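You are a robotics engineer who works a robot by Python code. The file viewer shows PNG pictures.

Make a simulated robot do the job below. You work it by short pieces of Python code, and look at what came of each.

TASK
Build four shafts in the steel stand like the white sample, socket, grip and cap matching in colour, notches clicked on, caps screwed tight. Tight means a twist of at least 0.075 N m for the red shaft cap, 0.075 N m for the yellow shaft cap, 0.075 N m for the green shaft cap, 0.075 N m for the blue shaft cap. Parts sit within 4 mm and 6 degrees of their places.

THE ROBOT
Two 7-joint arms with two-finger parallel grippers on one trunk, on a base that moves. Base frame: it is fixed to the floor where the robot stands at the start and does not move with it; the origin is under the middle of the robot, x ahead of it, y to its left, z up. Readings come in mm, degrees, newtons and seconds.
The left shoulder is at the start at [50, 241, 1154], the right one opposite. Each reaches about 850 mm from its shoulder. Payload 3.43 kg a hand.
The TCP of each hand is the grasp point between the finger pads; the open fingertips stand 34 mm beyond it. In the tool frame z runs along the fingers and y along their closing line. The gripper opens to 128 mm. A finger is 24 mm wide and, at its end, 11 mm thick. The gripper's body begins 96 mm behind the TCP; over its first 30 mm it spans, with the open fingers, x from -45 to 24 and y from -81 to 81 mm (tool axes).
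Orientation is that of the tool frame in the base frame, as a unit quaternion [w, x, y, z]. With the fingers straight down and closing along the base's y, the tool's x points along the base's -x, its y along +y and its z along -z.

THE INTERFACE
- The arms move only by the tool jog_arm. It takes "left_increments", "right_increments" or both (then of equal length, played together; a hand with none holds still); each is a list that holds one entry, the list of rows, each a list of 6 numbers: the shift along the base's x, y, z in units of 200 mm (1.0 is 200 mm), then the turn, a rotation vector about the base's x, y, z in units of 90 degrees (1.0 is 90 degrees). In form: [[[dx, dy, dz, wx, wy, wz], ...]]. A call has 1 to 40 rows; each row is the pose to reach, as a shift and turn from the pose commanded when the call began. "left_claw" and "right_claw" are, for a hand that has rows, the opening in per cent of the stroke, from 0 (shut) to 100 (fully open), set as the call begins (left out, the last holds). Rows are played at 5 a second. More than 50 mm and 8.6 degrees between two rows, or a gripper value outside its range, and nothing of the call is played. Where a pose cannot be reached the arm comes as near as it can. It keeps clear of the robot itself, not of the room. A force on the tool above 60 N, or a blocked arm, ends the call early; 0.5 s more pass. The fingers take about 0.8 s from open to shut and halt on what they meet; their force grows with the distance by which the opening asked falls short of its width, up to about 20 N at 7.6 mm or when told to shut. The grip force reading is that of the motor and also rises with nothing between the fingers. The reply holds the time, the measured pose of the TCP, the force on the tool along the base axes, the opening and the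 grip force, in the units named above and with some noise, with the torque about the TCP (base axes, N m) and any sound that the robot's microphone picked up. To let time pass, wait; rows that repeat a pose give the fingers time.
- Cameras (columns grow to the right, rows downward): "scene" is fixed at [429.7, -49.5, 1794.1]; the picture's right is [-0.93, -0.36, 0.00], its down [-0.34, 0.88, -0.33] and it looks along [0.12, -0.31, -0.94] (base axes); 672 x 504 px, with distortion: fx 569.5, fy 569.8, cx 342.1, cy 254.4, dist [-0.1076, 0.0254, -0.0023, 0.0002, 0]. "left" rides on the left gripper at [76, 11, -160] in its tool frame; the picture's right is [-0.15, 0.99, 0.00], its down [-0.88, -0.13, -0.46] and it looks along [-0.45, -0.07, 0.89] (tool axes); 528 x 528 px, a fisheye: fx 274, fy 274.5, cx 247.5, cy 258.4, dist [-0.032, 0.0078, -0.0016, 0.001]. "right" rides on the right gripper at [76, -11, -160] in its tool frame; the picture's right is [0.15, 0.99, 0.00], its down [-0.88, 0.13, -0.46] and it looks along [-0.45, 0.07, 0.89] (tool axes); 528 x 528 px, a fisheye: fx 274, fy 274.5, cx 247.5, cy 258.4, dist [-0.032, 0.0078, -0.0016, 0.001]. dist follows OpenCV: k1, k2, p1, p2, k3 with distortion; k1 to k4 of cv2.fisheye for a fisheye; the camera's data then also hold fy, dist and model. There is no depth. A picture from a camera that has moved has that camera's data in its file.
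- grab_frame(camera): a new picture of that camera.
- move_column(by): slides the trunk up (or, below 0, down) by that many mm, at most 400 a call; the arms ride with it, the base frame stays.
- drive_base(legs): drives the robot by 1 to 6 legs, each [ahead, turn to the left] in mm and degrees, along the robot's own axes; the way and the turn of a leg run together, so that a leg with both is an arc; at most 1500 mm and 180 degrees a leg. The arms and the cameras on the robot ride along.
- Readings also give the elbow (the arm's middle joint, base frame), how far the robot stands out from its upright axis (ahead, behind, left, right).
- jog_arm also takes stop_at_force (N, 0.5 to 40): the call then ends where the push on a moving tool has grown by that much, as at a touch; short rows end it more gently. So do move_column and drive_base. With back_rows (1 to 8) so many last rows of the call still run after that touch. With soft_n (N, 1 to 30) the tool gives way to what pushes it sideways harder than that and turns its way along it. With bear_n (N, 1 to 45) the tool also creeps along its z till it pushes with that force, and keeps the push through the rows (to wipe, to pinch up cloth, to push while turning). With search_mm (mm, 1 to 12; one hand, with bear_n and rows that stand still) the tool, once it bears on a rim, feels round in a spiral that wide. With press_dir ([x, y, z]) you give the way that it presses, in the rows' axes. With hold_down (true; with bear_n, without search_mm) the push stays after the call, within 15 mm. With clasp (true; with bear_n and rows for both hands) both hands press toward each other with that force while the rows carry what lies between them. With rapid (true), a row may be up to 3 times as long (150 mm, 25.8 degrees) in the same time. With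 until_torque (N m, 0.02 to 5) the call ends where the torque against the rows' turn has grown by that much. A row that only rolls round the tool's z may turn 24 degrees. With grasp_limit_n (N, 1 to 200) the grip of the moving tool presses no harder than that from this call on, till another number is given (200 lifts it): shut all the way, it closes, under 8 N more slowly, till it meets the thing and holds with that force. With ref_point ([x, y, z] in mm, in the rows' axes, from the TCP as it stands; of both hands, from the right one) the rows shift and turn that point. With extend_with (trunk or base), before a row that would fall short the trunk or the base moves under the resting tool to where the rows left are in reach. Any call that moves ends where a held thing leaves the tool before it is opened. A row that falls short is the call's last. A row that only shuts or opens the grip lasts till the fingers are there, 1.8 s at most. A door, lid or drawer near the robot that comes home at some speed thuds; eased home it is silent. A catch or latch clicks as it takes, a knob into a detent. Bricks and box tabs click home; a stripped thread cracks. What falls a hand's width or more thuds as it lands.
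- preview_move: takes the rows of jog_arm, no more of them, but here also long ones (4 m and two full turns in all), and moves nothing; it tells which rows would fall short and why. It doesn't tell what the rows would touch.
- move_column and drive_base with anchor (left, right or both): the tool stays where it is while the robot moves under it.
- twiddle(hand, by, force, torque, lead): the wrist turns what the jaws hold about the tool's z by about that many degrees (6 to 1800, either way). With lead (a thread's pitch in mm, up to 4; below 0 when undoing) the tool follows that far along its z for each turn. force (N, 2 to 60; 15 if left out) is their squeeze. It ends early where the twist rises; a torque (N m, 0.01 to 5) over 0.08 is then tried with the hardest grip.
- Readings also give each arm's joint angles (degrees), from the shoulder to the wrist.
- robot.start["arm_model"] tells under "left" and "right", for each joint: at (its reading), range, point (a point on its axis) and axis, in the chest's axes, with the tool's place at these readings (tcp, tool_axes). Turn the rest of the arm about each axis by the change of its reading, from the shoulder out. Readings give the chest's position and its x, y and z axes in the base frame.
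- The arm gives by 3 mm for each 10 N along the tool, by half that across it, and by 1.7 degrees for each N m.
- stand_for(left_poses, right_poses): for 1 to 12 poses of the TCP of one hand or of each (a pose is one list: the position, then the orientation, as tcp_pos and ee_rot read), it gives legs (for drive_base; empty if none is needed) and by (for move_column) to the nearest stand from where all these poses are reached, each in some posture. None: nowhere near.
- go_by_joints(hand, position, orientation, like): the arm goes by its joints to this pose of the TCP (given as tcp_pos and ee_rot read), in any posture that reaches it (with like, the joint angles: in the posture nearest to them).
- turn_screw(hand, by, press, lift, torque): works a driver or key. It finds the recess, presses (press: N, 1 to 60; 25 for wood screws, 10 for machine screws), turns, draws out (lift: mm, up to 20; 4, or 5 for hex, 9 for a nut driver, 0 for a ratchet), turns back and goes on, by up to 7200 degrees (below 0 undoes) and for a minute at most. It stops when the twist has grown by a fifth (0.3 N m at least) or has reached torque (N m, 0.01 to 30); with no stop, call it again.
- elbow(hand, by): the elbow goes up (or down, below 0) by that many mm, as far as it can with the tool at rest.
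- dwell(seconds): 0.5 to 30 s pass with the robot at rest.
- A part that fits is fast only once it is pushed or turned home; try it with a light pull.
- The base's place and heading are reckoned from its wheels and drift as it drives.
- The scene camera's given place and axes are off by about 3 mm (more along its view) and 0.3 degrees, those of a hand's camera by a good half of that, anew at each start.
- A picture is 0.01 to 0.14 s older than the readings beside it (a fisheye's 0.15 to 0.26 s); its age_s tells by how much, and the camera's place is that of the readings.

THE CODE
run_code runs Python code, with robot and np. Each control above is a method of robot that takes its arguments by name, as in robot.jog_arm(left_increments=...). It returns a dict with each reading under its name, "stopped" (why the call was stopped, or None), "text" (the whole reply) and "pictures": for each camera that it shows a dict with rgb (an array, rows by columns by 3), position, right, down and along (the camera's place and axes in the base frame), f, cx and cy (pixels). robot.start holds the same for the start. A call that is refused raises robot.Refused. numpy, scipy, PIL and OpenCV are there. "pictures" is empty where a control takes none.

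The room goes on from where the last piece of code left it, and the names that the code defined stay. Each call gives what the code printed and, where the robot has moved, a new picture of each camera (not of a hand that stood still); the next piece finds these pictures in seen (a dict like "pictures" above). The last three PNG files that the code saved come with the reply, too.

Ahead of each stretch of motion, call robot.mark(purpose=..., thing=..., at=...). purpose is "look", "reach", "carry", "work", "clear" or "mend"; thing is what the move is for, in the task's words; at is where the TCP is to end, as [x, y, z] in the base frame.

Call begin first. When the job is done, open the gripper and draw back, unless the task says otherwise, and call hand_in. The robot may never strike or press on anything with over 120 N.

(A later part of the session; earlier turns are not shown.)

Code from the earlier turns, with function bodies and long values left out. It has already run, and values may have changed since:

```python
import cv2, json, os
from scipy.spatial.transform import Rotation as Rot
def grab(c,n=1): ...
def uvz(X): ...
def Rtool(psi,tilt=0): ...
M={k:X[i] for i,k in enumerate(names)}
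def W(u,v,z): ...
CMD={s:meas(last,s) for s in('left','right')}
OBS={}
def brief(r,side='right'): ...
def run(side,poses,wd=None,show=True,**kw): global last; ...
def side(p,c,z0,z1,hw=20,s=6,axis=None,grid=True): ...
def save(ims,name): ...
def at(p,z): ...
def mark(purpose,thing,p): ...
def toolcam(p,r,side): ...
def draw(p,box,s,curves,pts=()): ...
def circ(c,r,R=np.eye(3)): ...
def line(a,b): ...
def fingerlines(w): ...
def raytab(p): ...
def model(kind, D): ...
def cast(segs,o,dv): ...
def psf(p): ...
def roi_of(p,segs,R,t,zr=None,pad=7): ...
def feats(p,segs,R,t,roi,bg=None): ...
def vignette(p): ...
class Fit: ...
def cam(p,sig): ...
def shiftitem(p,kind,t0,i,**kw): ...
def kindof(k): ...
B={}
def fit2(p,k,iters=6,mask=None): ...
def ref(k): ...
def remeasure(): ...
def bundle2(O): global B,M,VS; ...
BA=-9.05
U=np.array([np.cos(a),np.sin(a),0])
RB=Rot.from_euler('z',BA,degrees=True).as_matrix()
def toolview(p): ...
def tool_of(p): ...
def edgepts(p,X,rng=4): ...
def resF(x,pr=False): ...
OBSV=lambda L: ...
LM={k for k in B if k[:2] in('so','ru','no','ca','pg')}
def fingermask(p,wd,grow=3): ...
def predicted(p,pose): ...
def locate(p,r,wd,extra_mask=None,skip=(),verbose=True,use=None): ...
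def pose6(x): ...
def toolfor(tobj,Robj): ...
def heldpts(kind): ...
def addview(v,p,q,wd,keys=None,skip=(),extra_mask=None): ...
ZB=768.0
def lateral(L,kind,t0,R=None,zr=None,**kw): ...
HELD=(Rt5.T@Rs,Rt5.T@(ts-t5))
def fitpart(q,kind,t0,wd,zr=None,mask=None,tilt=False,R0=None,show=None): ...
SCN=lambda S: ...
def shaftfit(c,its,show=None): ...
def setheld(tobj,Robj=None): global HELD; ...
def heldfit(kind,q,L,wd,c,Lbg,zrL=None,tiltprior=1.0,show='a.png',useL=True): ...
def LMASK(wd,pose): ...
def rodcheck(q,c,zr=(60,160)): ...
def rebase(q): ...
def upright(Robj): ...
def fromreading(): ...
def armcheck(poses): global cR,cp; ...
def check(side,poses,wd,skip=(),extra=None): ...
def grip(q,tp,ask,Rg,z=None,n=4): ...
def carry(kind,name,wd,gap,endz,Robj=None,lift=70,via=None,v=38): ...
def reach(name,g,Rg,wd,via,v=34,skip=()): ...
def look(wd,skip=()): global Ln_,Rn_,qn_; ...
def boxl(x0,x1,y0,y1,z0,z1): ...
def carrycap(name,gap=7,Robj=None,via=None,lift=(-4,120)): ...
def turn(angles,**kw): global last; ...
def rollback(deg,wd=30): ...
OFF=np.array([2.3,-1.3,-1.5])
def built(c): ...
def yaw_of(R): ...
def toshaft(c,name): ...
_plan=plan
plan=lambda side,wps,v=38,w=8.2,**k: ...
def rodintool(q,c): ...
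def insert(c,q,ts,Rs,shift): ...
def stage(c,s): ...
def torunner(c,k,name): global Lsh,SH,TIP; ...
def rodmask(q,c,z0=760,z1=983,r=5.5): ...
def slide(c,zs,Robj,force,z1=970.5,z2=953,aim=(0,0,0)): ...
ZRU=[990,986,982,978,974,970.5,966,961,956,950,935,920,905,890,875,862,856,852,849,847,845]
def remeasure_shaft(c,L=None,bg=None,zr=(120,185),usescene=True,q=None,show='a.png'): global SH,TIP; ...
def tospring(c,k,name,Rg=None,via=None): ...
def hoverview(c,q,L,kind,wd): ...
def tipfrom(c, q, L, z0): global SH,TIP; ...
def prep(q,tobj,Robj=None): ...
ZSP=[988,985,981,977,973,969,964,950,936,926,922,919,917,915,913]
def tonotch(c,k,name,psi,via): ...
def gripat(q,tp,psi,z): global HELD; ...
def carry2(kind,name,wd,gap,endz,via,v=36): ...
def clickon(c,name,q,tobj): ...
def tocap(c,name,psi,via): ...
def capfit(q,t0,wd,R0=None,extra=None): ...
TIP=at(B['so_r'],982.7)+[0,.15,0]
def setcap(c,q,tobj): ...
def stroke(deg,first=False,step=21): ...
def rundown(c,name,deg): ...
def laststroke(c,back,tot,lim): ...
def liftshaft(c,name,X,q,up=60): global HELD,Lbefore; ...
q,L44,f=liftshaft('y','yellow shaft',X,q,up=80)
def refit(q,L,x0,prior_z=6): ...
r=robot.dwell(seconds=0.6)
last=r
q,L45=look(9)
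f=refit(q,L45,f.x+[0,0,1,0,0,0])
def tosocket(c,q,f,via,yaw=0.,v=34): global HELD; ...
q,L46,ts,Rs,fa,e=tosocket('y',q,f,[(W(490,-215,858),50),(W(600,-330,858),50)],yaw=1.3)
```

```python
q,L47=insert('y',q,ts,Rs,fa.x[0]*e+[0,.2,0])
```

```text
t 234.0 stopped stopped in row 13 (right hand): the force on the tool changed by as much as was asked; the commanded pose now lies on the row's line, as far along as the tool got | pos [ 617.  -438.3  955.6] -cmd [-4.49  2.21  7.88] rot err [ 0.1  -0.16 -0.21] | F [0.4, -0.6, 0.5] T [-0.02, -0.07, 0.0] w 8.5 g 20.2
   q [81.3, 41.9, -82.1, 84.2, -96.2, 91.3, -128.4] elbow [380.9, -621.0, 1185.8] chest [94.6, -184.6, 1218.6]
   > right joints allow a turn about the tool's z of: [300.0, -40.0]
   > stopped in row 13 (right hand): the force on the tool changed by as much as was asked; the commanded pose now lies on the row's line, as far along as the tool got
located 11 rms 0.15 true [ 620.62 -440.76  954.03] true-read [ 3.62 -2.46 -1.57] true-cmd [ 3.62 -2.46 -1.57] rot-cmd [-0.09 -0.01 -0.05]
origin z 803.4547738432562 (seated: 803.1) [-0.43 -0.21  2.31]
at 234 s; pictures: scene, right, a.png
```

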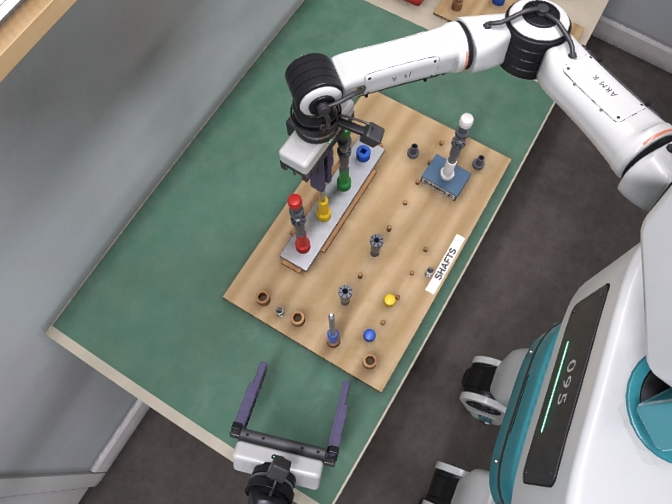

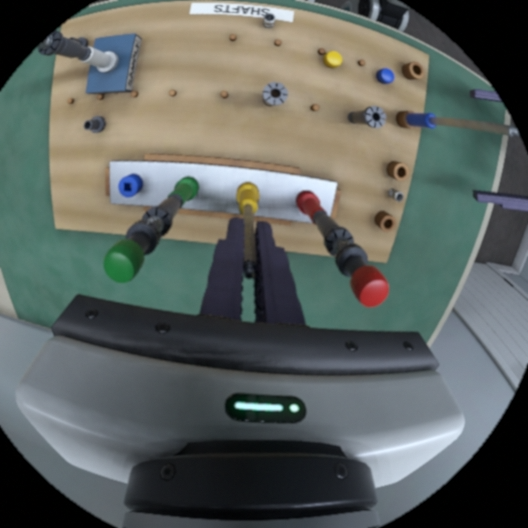

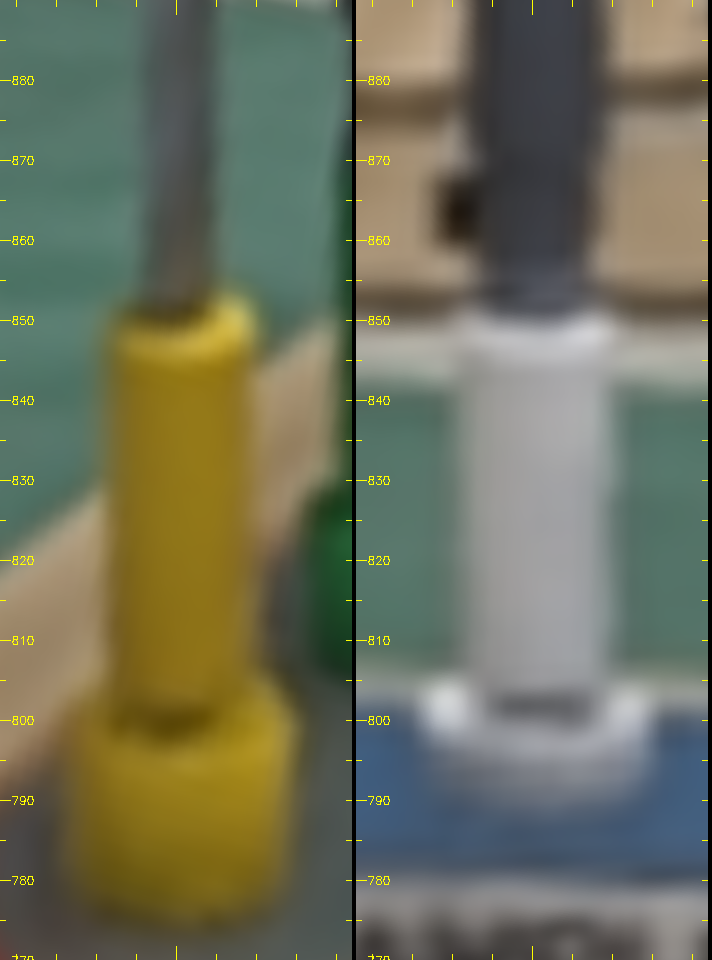

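```python
OFF=np.array([2.6,-2.0,-1.5])
q,X=torunner('y','ru1','runner for the yellow shaft')
```

```text
11 rows [(('ru1', 'finger'), (5.7, 24)), (('sh_y', 'finger'), (13.1, 6)), (('sh_g', 'finger'), (22.7, 6)), (('sh_r', 'finger'), (24.1, 2))]
every row is in reach
arm (76, 'sample', 10) joint margin 23 end q [  69.   50.  -89.  110. -108.   81. -111.] elbow [ 339. -654. 1142.]
t 237.0 stopped None | pos [ 500.1 -409.4  850.9] -cmd [-3.38 -0.84  0.4 ] rot err [ 0.01  0.11 -0.01] | F [-0.4, -0.3, 0.6] T [0.0, -0.02, -0.01] w 37.4 g 0.1
   q [68.1, 50.0, -87.9, 109.6, -108.2, 81.0, -111.0] elbow [335.5, -657.6, 1142.2] chest [94.6, -184.7, 1218.6]
   > right joints allow a turn about the tool's z of: [290.0, -60.0]
located 9 rms 0.23 true [ 503.4  -409.56  851.28] true-read [ 3.3  -0.16  0.38] true-cmd [-0.08 -1.    0.78] rot-cmd [-0.07  0.07  0.05]
[ 0.37 -0.35 -0.07 -0.56] [3.]
crown in tool [ 0.16  0.87 19.74]
shaft y [-0.06 -0.09 -0.18 -0.14] [0.07 0.17 0.1  0.04] [2.6 6.8] tip-socket [ -0.5    0.46 181.55]
at 237 s; pictures: scene, right, b.png, a.png
```

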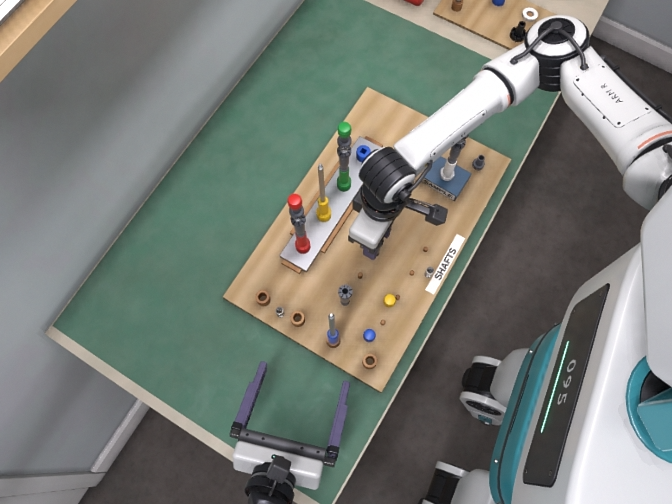

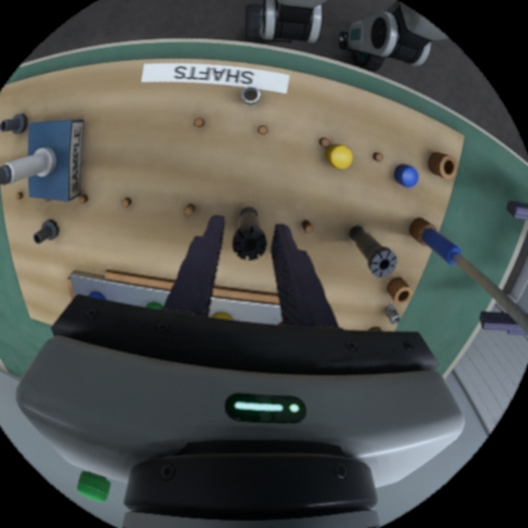

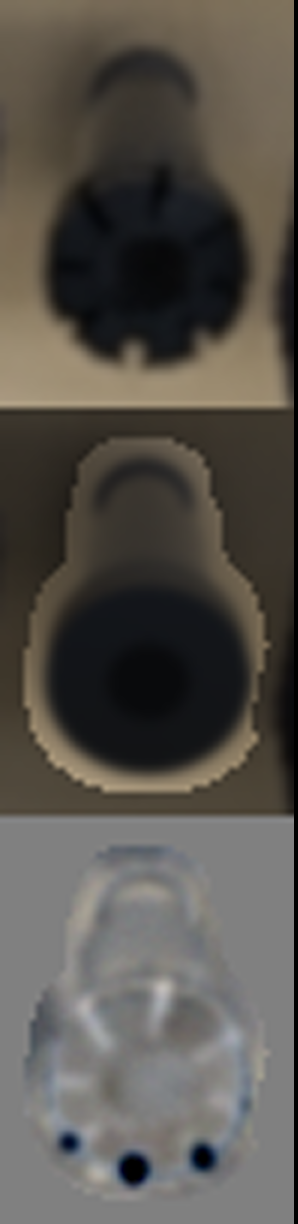

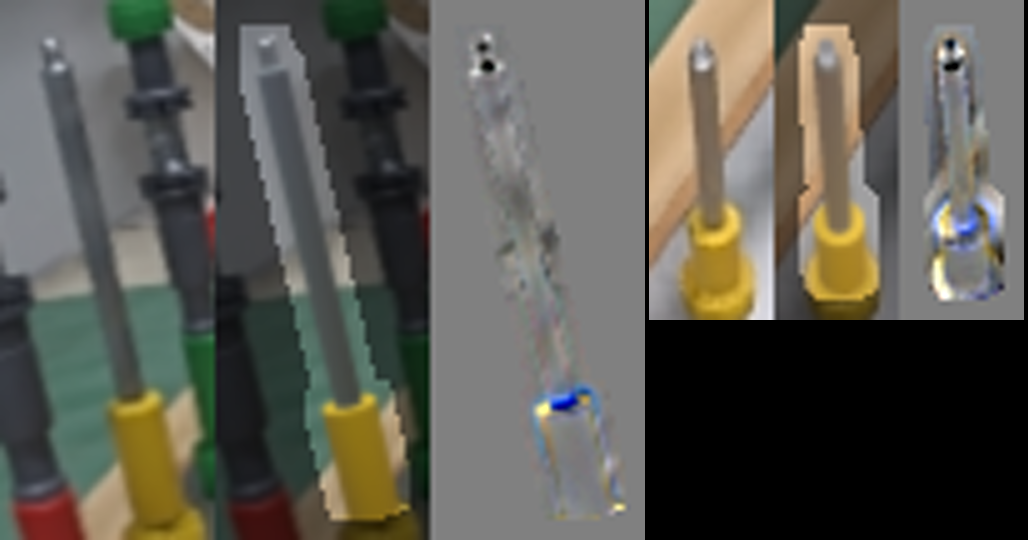

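```python
plan=lambda side,wps,v=38,w=8.2,ramp=2.0,**k:_plan(side,wps,v=v,w=w,ramp=ramp,**k)
def carry2(kind,name,wd,gap,endz,via,v=36):
    tg,Rg=toolfor(TIP+[0,0,gap],RB); d=(via[-1][0]-tg)*[1,1,0]; d/=np.linalg.norm(d)
    ps=plan('right',via+[(tg+42*d+[0,0,18],Rg,30),(tg+[0,0,18],Rg,14),(tg,Rg)],v=v,ramp=5)
    if not check('right',ps,wd,extra=heldpts(kind)): raise SystemExit
    mark('carry',name,at(tg,endz)); r=run('right',ps)
    if r['stopped']: raise SystemExit('stopped')
    return r
def runner_over(c,k,name,q,X,Lbg):
    g=grip(q,X,0,Rtool(BA),n=4); setheld(at(X,767.6)); OBS.pop(k)
    carry2('ru',name,24,12,934,[(g+[0,0,75],Rtool(BA),40)])
    q,L=look(24)
    save([side(OBSV(L),B['so_'+c],920,1040,22,8),cv2.resize(q['rgb'][150:280,210:290],None,fx=8,fy=8,interpolation=cv2.INTER_CUBIC)],'b.png')
    dr=rodcheck(q,c)
    Rr,tb=heldfit('ru',q,L,23.6,c,Lbg,zrL=(0,25),tiltprior=.6); return q,L,Rr,tb,dr
TIP=at(B['so_y'],982.7)+[-.3,.2,0]
q,L48,Rr,tb,dr=runner_over('y','ru1','runner for the yellow shaft',q,X,Lsh)
```

```text
t 237.9 stopped None | pos [ 501.7 -407.8  852.1] -cmd [-1.66  0.9   2.7 ] rot err [ 0.01  0.11 -0.01] | F [-0.1, -1.2, 0.8] T [-0.02, 0.01, -0.02] w 23.5 g 20.1
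   q [68.3, 49.9, -87.8, 109.5, -108.0, 81.2, -111.1] elbow [338.5, -651.7, 1141.1] chest [94.6, -184.7, 1218.6]
   > right joints allow a turn about the tool's z of: [290.0, -60.0]
14 rows [(('sh_y', 'held'), (11.3, 41)), (('sh_r', 'held'), (54.7, 40)), (('sh_g', 'held'), (55.1, 41)), (('sh_y', 'finger'), (55.6, 25))]
every row is in reach
arm (77, 'sample', 0) joint margin 8 end q [  93.   40.  -77.   82.  -90.  105. -129.] elbow [ 388. -615. 1235.]
t 241.0 stopped None | pos [ 619.7 -440.  1078.7] -cmd [ 0.05 -0.25  2.2 ] rot err [ 0.01  0.11 -0.01] | F [0.1, 0.1, -0.4] T [-0.02, 0.0, 0.03] w 23.5 g 20.0
   q [95.0, 40.4, -80.3, 81.6, -88.0, 103.4, -130.0] elbow [387.0, -617.8, 1243.1] chest [94.6, -184.6, 1219.1]
   > right joints allow a turn about the tool's z of: [300.0, -40.0]
located 10 rms 0.15 true [ 620.58 -442.6  1079.02] true-read [ 0.88 -2.6   0.32] true-cmd [ 0.93 -2.84  2.52] rot-cmd [ 0.    0.11 -0.06]
rod seen off by [ 0.02 -0.45  0.  ] [5.4]
ru [-1.39  0.4  -2.13 -0.11 -1.15] [0.1  0.08 0.15 0.16 0.14] [4.3 2.7] 
 bottom-tip [ 0.75 -2.56 12.4 ] tilt [-1.05  0.1 ]
at 241 s; pictures: scene, right, b.png, a.png
```

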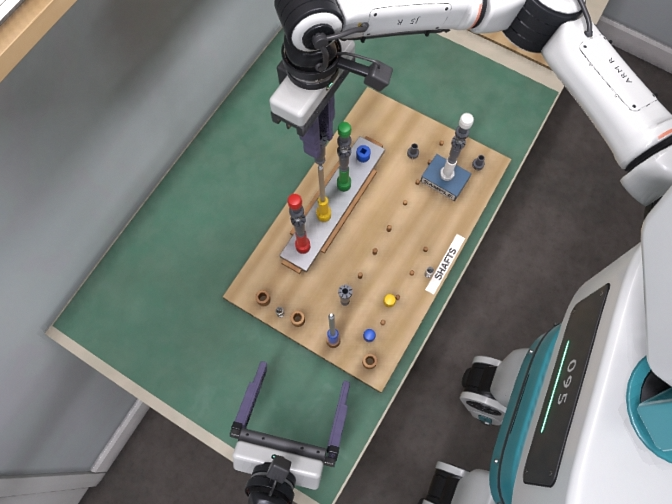

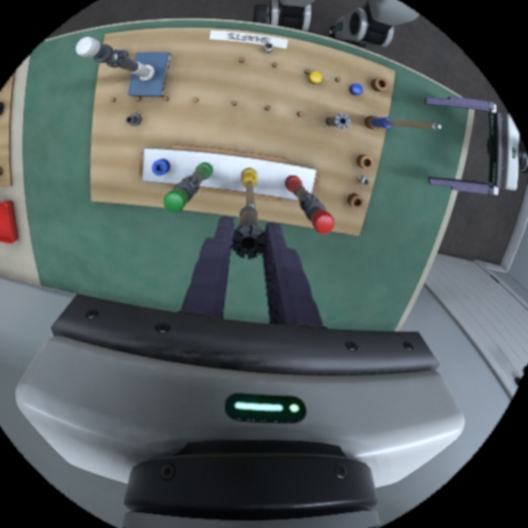

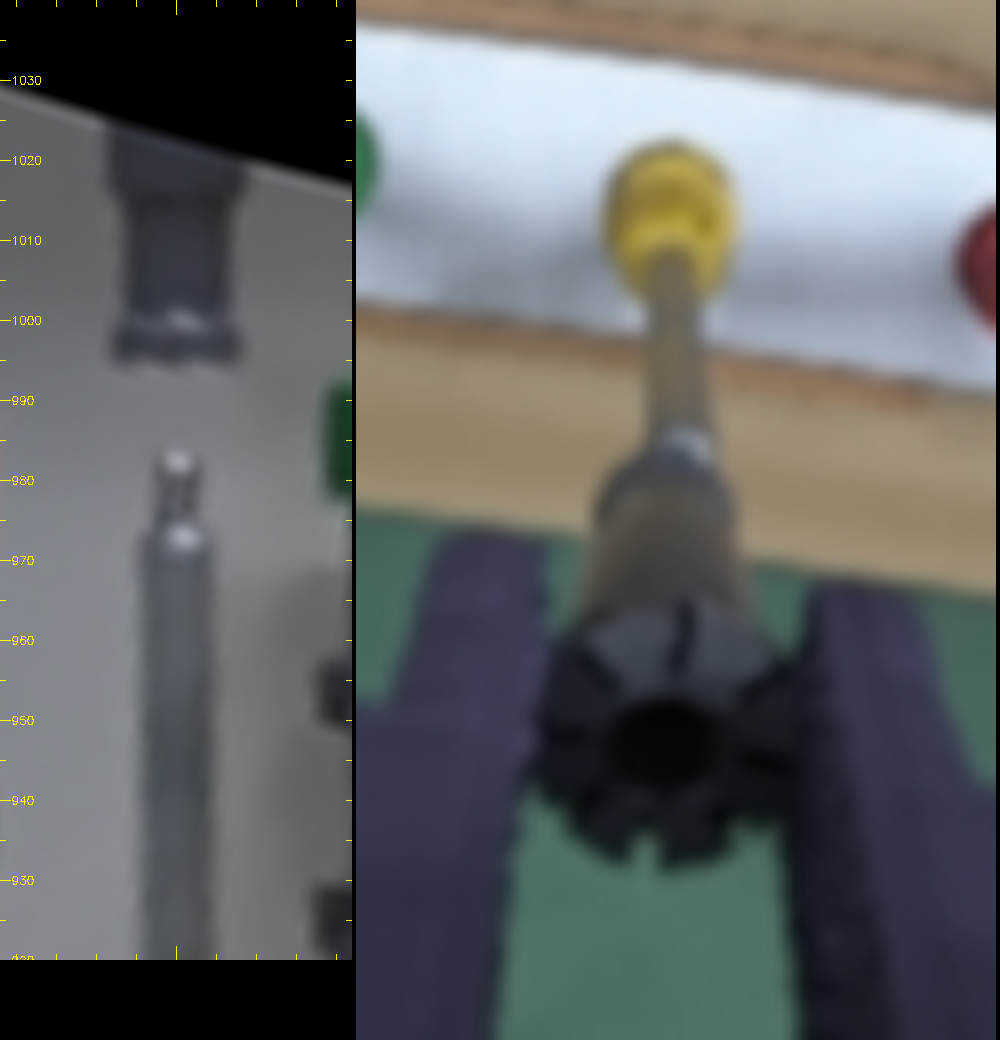

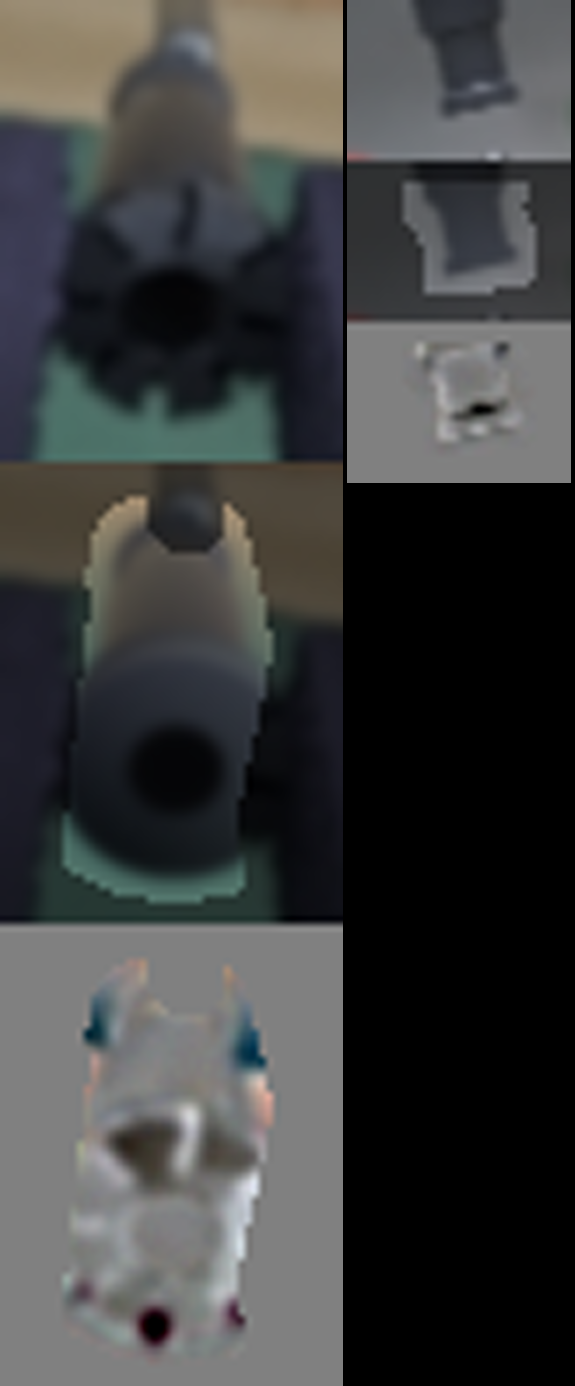

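```python
import inspect
TIP=TIP+dr
prep(q,tb,Rot.from_euler('y',-.7,degrees=True).as_matrix()@RB)
mark('carry','runner for the yellow shaft',at(B['so_y'],931))
r=slide('y',ZRU,RB,4)
print(r['text'])
print('bottom z',last['right_tcp_pos'][2]+OFF[2]-HELD[1][2])
La=grab('left',16)
save([side(OBSV(La),B['so_y'],790,1010,22,4),side(OBSV(La),M['sample'],790,1010,22,4)],'a.png')
```

```text
t 248.2 stopped stopped in row 21 (right hand): the force on the tool changed by as much as was asked; the commanded pose now lies on the row's line, as far along as the tool got | pos [ 618.2 -434.6  936.8] -cmd [-2.95  5.63  7.89] rot err [ 0.29 -0.03  0.16] | F [0.1, 0.3, 0.3] T [-0.02, 0.01, 0.03] w 23.5 g 19.4
   q [81.0, 40.9, -85.0, 83.0, -95.9, 88.6, -129.9] elbow [381.0, -618.1, 1185.0] chest [94.6, -184.6, 1219.1]
   > right joints allow a turn about the tool's z of: [300.0, -40.0]
   > stopped in row 21 (right hand): the force on the tool changed by as much as was asked; the commanded pose now lies on the row's line, as far along as the tool got
clock: 248.2
left_tcp_pos: [522.4, -109.0, 859.8]
left_ee_rot: [0.338, 0.648, -0.556, 0.396]
left_wrist_force: [0.5, -0.1, 0.4]
left_ft_torque: [0.0, 0.03, 0.01]
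left_gripper_width: 128.0
left_grasp_force: 0.1
left_joint angles: [39.0, 53.3, -70.7, 98.7, 124.6, -33.5, 98.7]
left_elbow: [283.2, 290.6, 1068.7]
right_tcp_pos: [618.2, -434.6, 936.8]
right_ee_rot: [-0.007, 0.078, 0.997, 0.002]
right_wrist_force: [0.1, 0.3, 0.3]
right_ft_torque: [-0.02, 0.01, 0.03]
right_gripper_width: 23.5
right_grasp_force: 19.4
right_joint angles: [81.0, 40.9, -85.0, 83.0, -95.9, 88.6, -129.9]
right_elbow: [381.0, -618.1, 1185.0]
right joints allow a turn about the tool's z of: [300.0, -40.0]
trunk travel left (down, up): [-392.0, 9.0]
robot x, y, heading: [95.5, -183.9, -0.9]
stands out: [579.0, 280.0, 548.0, 494.0]
chest position: [94.6, -184.6, 1219.1]
chest axes: [[0.9999, -0.0142, 0.0001], [0.0142, 0.9999, 0.0], [-0.0001, 0.0, 1.0]]
stopped in row 21 (right hand): the force on the tool changed by as much as was asked; the commanded pose now lies on the row's line, as far along as the tool got
bottom z 851.3769390679354
at 248 s; pictures: scene, right, a.png
```

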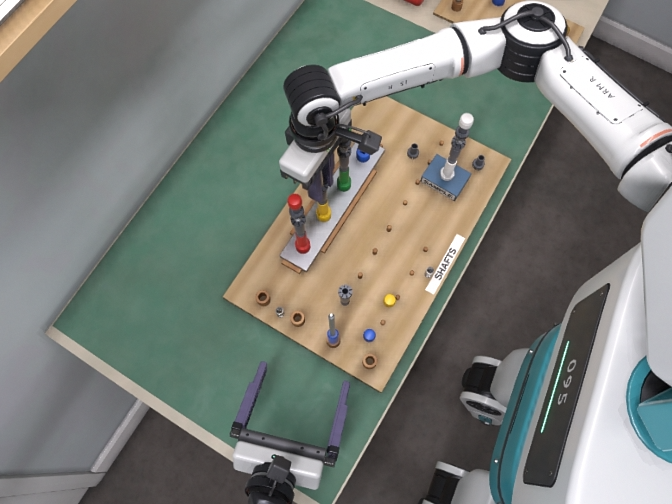

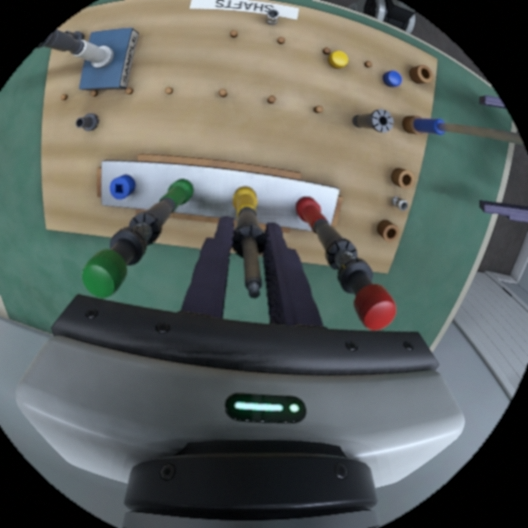

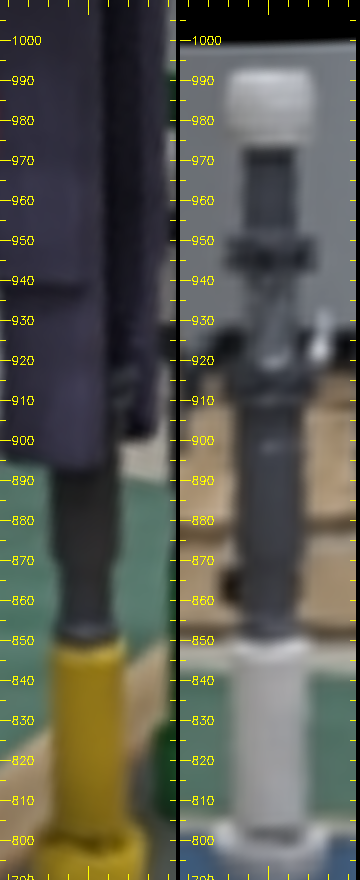

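```python
q,L,tp=tospring('y','spA','spring for the yellow shaft')
print(tp-B['spA'])
```

```text
14 rows [(('sh_y', 'finger'), (1.2, 5)), (('spA', 'finger'), (9.4, 34)), (('pg2', 'finger'), (11.3, 41)), (('pg3', 'finger'), (16.1, 41))]
every row is in reach
arm (74, 'sample', 13) joint margin 11 end q [  62.   57.  -97.  128. -122.   76.  -96.] elbow [ 300. -678. 1130.]
t 251.9 stopped None | pos [ 394.6 -403.1  808.1] -cmd [-0.52  3.41 -0.9 ] rot err [ 0.11 -0.01 -0.13] | F [0.2, -0.1, -0.4] T [-0.01, 0.02, -0.02] w 34.6 g 0.1
   q [62.2, 56.7, -97.7, 127.3, -121.9, 75.6, -95.9] elbow [301.8, -678.4, 1128.9] chest [94.4, -184.3, 1217.0]
   > right joints allow a turn about the tool's z of: [310.0, -80.0]
located 4 rms 0.20 true [ 396.25 -405.34  806.25] true-read [ 1.65 -2.24 -1.85] true-cmd [ 1.13  1.16 -2.75] rot-cmd [ 0.11  0.01 -0.14]
[-0.77  0.22] [6.6]
in tool [ 1.7  -1.3  38.25]
[-0.77  0.22 -0.44]
at 252 s; pictures: scene, right, b.png
```

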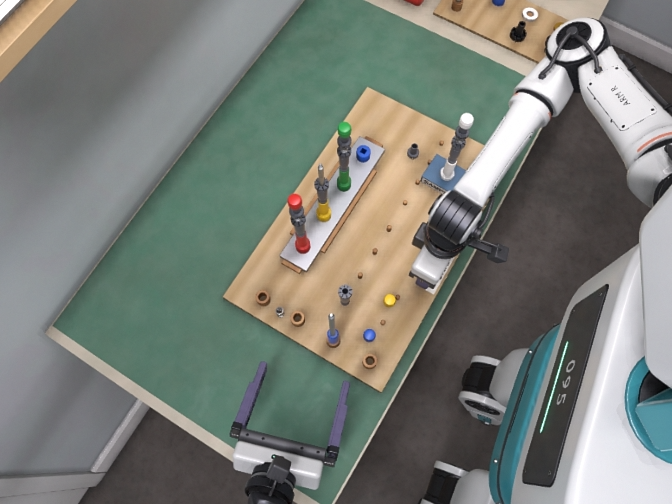

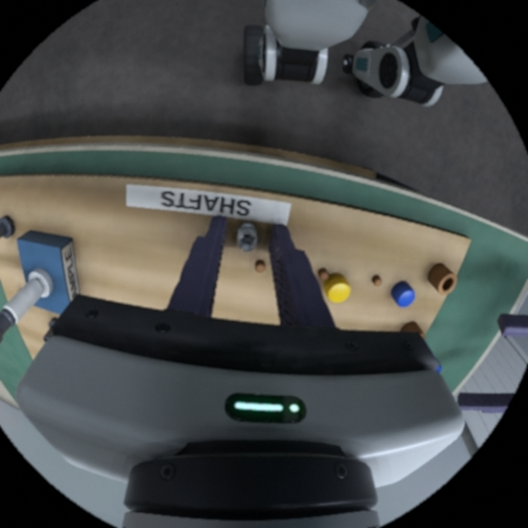

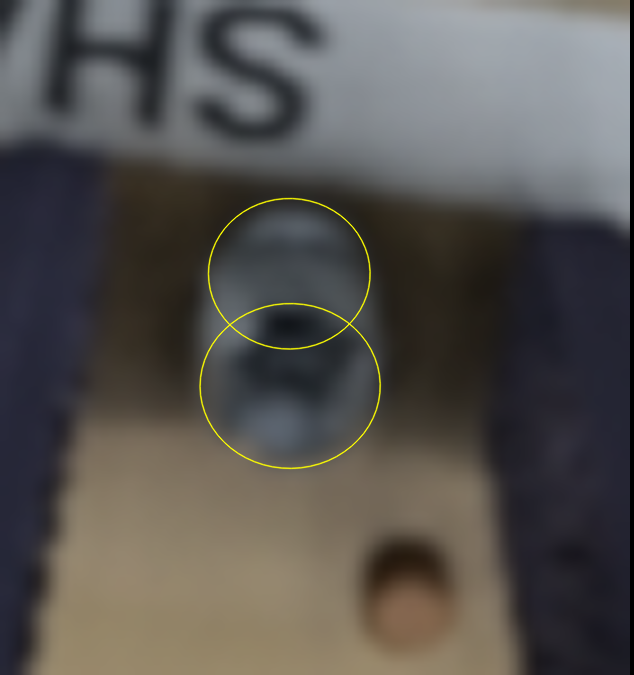

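```python
name='spring for the yellow shaft'
g=grip(q,tp,0,Rtool(BA),z=807)
print('w',last['right_gripper_width'])
assert 11<last['right_gripper_width']<15.5
setheld(at(tp,ZB)); OBS.pop('spA')
TIP=at(B['so_y'],982.7)+[0,.2,0]
carry2('sp',name,14,10,957,[(g+[0,0,110],Rtool(BA),40),(W(600,-337,1040),Rtool(BA),50)])
q,L=look(14); ts=hoverview('y',q,L,'sp',13)
```

```text
t 252.8 stopped None | pos [ 392.  -405.1  808.9] -cmd [-2.35  1.18  1.9 ] rot err [ 0.11 -0.01 -0.13] | F [-0.5, 0.7, -0.7] T [0.0, 0.01, 0.04] w 13.3 g 19.8
   q [62.1, 57.4, -97.7, 127.8, -121.9, 75.6, -96.1] elbow [298.8, -679.3, 1129.5] chest [94.4, -184.3, 1217.0]
   > right joints allow a turn about the tool's z of: [310.0, -80.0]
w 13.3
16 rows [(('sh_y', 'held'), (9.5, 47)), (('pg2', 'finger'), (11.9, 0)), (('sh_y', 'finger'), (14.4, 47)), (('pg2', 'held'), (20.0, 0))]
every row is in reach
arm (74, 'sample', 0) joint margin 8 end q [  90.   42.  -81.   84.  -91.   99. -129.] elbow [ 383. -620. 1221.]
t 256.4 stopped None | pos [ 616.3 -439.8 1034.7] -cmd [-3.65 -0.05  3.  ] rot err [-0.35 -0.09 -0.13] | F [0.4, 0.7, 0.4] T [0.02, -0.02, 0.03] w 13.3 g 19.5
   q [88.7, 41.5, -79.3, 84.6, -92.3, 99.9, -128.9] elbow [381.5, -620.6, 1218.3] chest [94.3, -185.2, 1221.0]
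   > right joints allow a turn about the tool's z of: [300.0, -40.0]
located 10 rms 0.15 true [ 619.4  -442.17 1032.94] true-read [ 3.1  -2.37 -1.76] true-cmd [-0.55 -2.41  1.24] rot-cmd [-0.39 -0.15 -0.18]
bottom-tip [-0.45 -2.68 11.24]
at 256 s; pictures: scene, right, b.png
```

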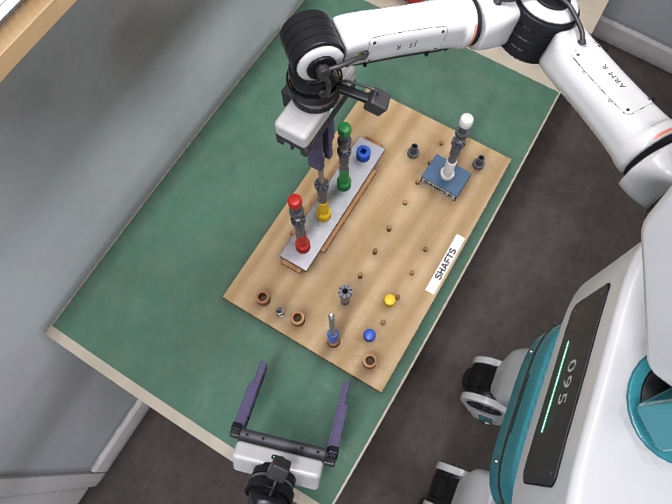

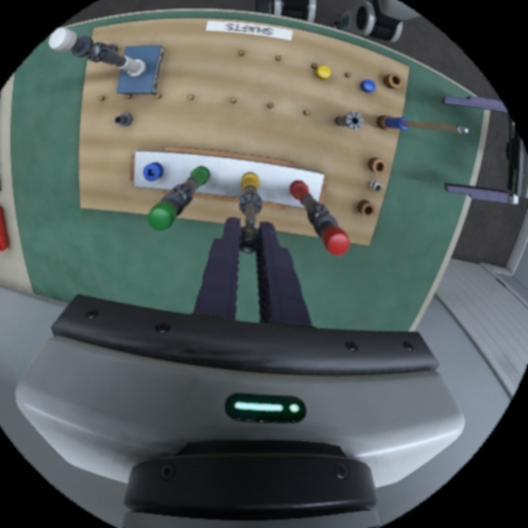

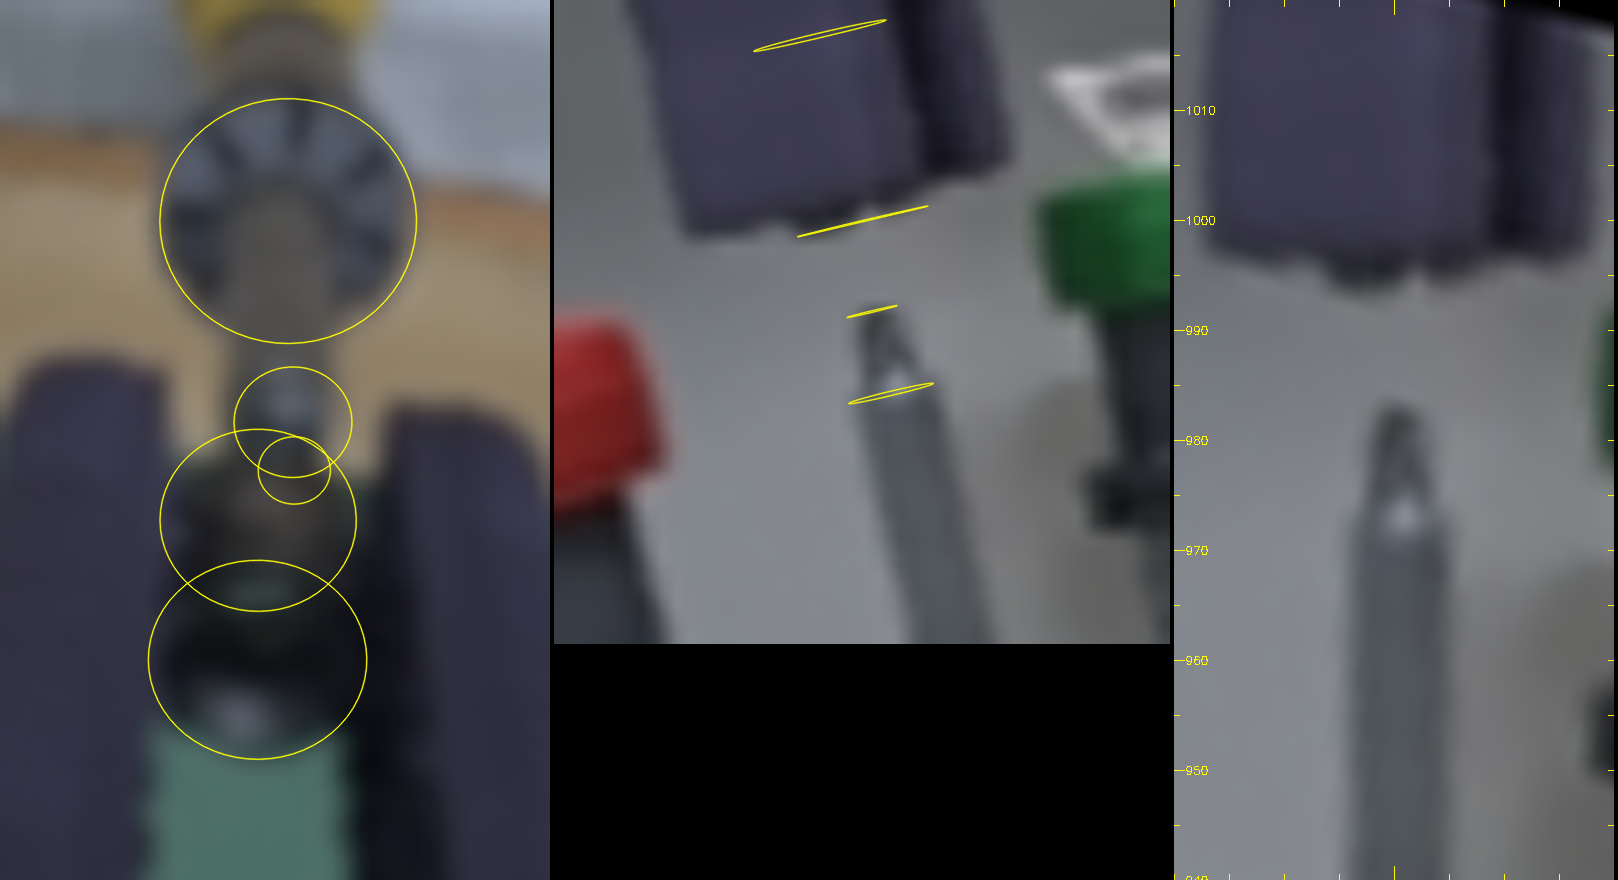

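```python
TIP=TIP+[-.2,-.6,0]
prep(q,ts+[.8,.2,0])
r=slide('y',ZSP,RB,3)
print('bottom z',last['right_tcp_pos'][2]+OFF[2]-HELD[1][2])
La=grab('left',16)
save([side(OBSV(La),B['so_y'],790,1010,22,4),side(OBSV(La),M['sample'],790,1010,22,4)],'a.png')
print(uvz(B['noC']),uvz(B['noA']),uvz(M['sample']))
```

```text
t 260.9 stopped stopped in row 15 (right hand): the force on the tool changed by as much as was asked; the commanded pose now lies on the row's line, as far along as the tool got | pos [ 617.  -437.7  957.9] -cmd [-2.16  2.46  5.9 ] rot err [ 0.11 -0.01 -0.13] | F [-0.3, -1.0, 0.6] T [-0.01, 0.01, 0.0] w 13.3 g 20.5
   q [83.1, 42.0, -84.0, 85.2, -95.2, 91.0, -128.9] elbow [378.2, -625.9, 1190.6] chest [96.0, -184.9, 1218.4]
   > right joints allow a turn about the tool's z of: [300.0, -40.0]
   > stopped in row 15 (right hand): the force on the tool changed by as much as was asked; the commanded pose now lies on the row's line, as far along as the tool got
bottom z 917.3993400082876
[ 600.52 -549.44  768.3 ] [ 475.09 -595.65  768.29] [ 517.52 -529.26  990.74]
at 261 s; pictures: scene, right, a.png
```

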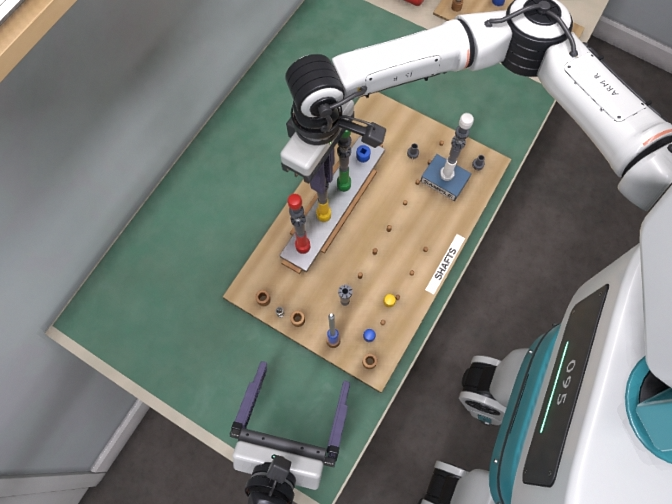

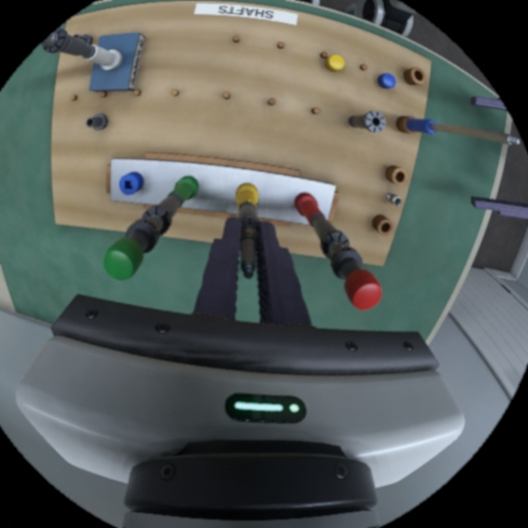

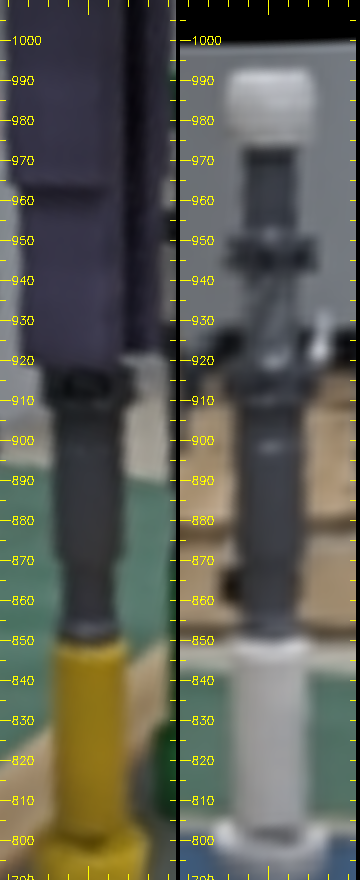

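```python
print(OBS['sample'],OBS['block'])
stage('y',2)
p0,R0_=fromreading()
for psi in(-55,-66,-75,-85):
    g=at(B['noC'],814.5); Rg=Rtool(psi)
    via=[(p0-62*U+[0,0,2],R0_,40),(W(615,-470,955),Rtool(-40),50)]
    ps=[CMD['right']]+plan('right',via+[(at(g,935),Rg,25),(g,Rg)],v=36)
    print(psi,check('right',ps,30))
```

```text
[(array([ 427.82, -604.07]), 12, 993)] [(array([ 459.96, -642.81]), 1, 791), (array([ 461.36, -635.4 ]), 1, 791), (array([ 462.76, -627.99]), 1, 791), (array([ 464.16, -620.57]), 1, 791), (array([ 465.56, -613.16]), 1, 791), (array([ 466.96, -605.74]), 1, 791), (array([ 468.36, -598.33]), 1, 791), (array([ 469.76, -590.92]), 1, 791), (array([ 382.46, -626.58]), 1, 791), (array([ 392.15, -628.61]), 1, 791), (array([ 401.84, -630.64]), 1, 791), (array([ 411.52, -632.67]), 1, 791), (array([ 421.21, -634.7 ]), 1, 791), (array([ 430.9 , -636.73]), 1, 791), (array([ 440.58, -638.75]), 1, 791), (array([ 450.27, -640.78]), 1, 791), (array([ 395.  , -568.14]), 1, 791), (array([ 393.43, -575.45]), 1, 791), (array([ 391.86, -582.75]), 1, 791), (array([ 390.3 , -590.06]), 1, 791), (array([ 388.73, -597.36]), 1, 791), (array([ 387.16, -604.67]), 1, 791), (array([ 385.6 , -611.97]), 1, 791), (array([ 384.03, -619.28]), 1, 791), (array([ 471.16, -583.5 ]), 1, 791), (array([ 461.64, -581.58]), 1, 791), (array([ 452.12, -579.66]), 1, 791), (array([ 442.6 , -577.74]), 1, 791), (array([ 433.08, -575.82]), 1, 791), (array([ 423.56, -573.9 ]), 1, 791), (array([ 414.04, -571.98]), 1, 791), (array([ 404.52, -570.06]), 1, 791)]
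16 rows [(('sh_y', 'finger'), (5.0, 0)), (('noC', 'finger'), (5.1, 47)), (('sample', 'cam'), (5.7, 47)), (('block', 'finger'), (16.1, 47))]
every row is in reach
arm (30, 'sample', 15) joint margin 24 end q [  66.   72.  -91.   93.  -99.   67. -103.] elbow [ 241. -718. 1172.]
-55 True
16 rows [(('sh_y', 'finger'), (5.0, 0)), (('noC', 'finger'), (5.2, 47)), (('block', 'finger'), (14.2, 47)), (('sample', 'cam'), (18.6, 39))]
every row is in reach
arm (30, 'sample', 15) joint margin 24 end q [ 66.  72. -91.  93. -99.  67. -92.] elbow [ 241. -718. 1172.]
-66 True
18 rows [(('sh_y', 'finger'), (5.0, 0)), (('noC', 'finger'), (5.2, 53)), (('block', 'finger'), (13.7, 53)), (('sample', 'body'), (15.4, 53))]
every row is in reach
arm (30, 'sample', 17) joint margin 24 end q [ 66.  72. -90.  93. -99.  67. -83.] elbow [ 241. -718. 1172.]
-75 True
19 rows [(('sample', 'body'), (2.7, 43)), (('sh_y', 'finger'), (5.0, 0)), (('noC', 'finger'), (5.2, 56)), (('block', 'finger'), (14.4, 56))]
every row is in reach
arm (30, 'sample', 18) joint margin 24 end q [ 66.  72. -90.  93. -99.  67. -73.] elbow [ 241. -718. 1172.]
-85 True
at 261 s; pictures: scene
```

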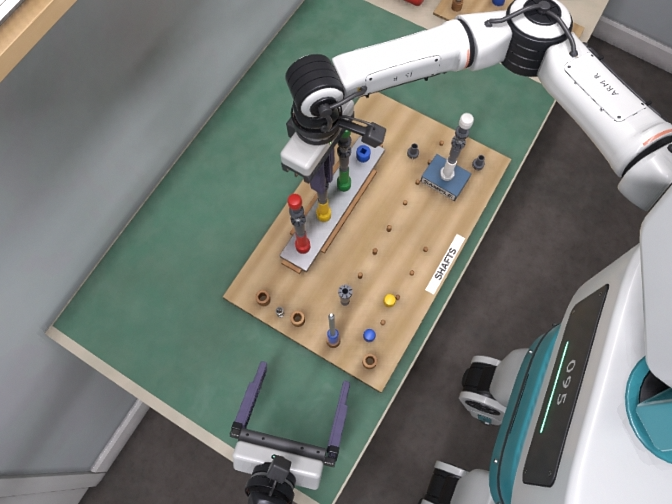

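```python
for psi in(-68,-70,-72):
    g=at(B['noC'],814.5); Rg=Rtool(psi)
    via=[(p0-62*U+[0,0,2],R0_,40),(W(618,-470,960),Rtool(-48),50)]
    ps=[CMD['right']]+plan('right',via+[(at(g,935),Rg,25),(g,Rg)],v=36)
    print(psi,check('right',ps,30))
```

```text
17 rows [(('sh_y', 'finger'), (5.0, 0)), (('noC', 'finger'), (5.2, 50)), (('block', 'finger'), (14.2, 50)), (('sample', 'cam'), (20.9, 42))]
every row is in reach
arm (30, 'sample', 16) joint margin 24 end q [ 66.  72. -91.  93. -99.  67. -90.] elbow [ 241. -718. 1172.]
-68 True
17 rows [(('sh_y', 'finger'), (5.0, 0)), (('noC', 'finger'), (5.2, 50)), (('block', 'finger'), (14.2, 50)), (('sample', 'body'), (21.0, 37))]
every row is in reach
arm (30, 'sample', 16) joint margin 24 end q [ 66.  72. -91.  93. -99.  67. -88.] elbow [ 241. -718. 1172.]
-70 True
17 rows [(('sh_y', 'finger'), (5.0, 0)), (('noC', 'finger'), (5.2, 50)), (('block', 'finger'), (14.1, 50)), (('sample', 'body'), (18.7, 37))]
every row is in reach
arm (30, 'sample', 16) joint margin 24 end q [ 66.  72. -90.  93. -99.  67. -86.] elbow [ 241. -718. 1172.]
-72 True
at 261 s; pictures: scene
```

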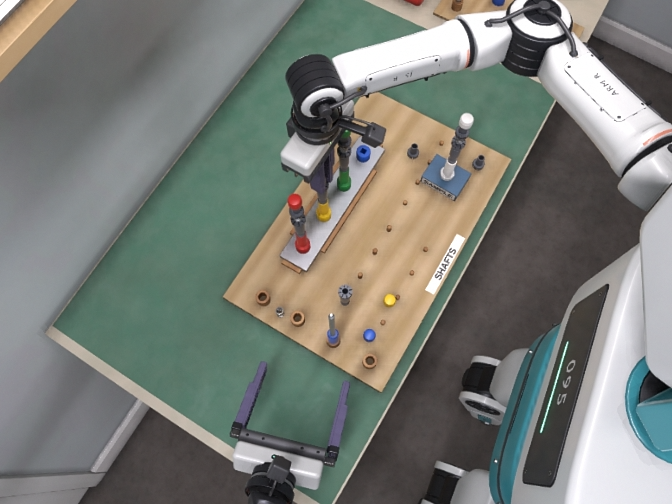

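```python
name='notch for the yellow shaft'; psi=-70
q,L,tp=tonotch('y','noC',name,psi,[(p0-62*U+[0,0,2],R0_,40),(W(618,-470,960),Rtool(-48),50)])
```

```text
17 rows [(('sh_y', 'finger'), (5.0, 0)), (('noC', 'finger'), (5.2, 50)), (('block', 'finger'), (14.2, 50)), (('sample', 'body'), (21.0, 37))]
every row is in reach
arm (30, 'sample', 16) joint margin 24 end q [ 66.  72. -91.  93. -99.  67. -88.] elbow [ 241. -718. 1172.]
t 264.9 stopped None | pos [ 504.3 -636.2  813.9] -cmd [-2.32  0.86 -0.6 ] rot err [-0.03  0.16  0.36] | F [-1.1, 0.0, -0.2] T [0.03, 0.0, 0.01] w 29.5 g 0.0
   q [65.3, 72.0, -90.0, 92.1, -99.0, 67.0, -89.2] elbow [241.8, -718.1, 1174.0] chest [94.4, -184.4, 1217.7]
   > right joints allow a turn about the tool's z of: [260.0, -80.0]
located 3 rms 0.18 true [ 506.43 -638.77  812.2 ] true-read [ 2.13 -2.57 -1.7 ] true-cmd [-0.19 -1.71 -2.3 ] rot-cmd [0.01 0.12 0.33]
[ 0.26 -0.09] [2.7]
in tool [ 1.32  1.08 44.2 ]
at 265 s; pictures: scene, right, b.png
```

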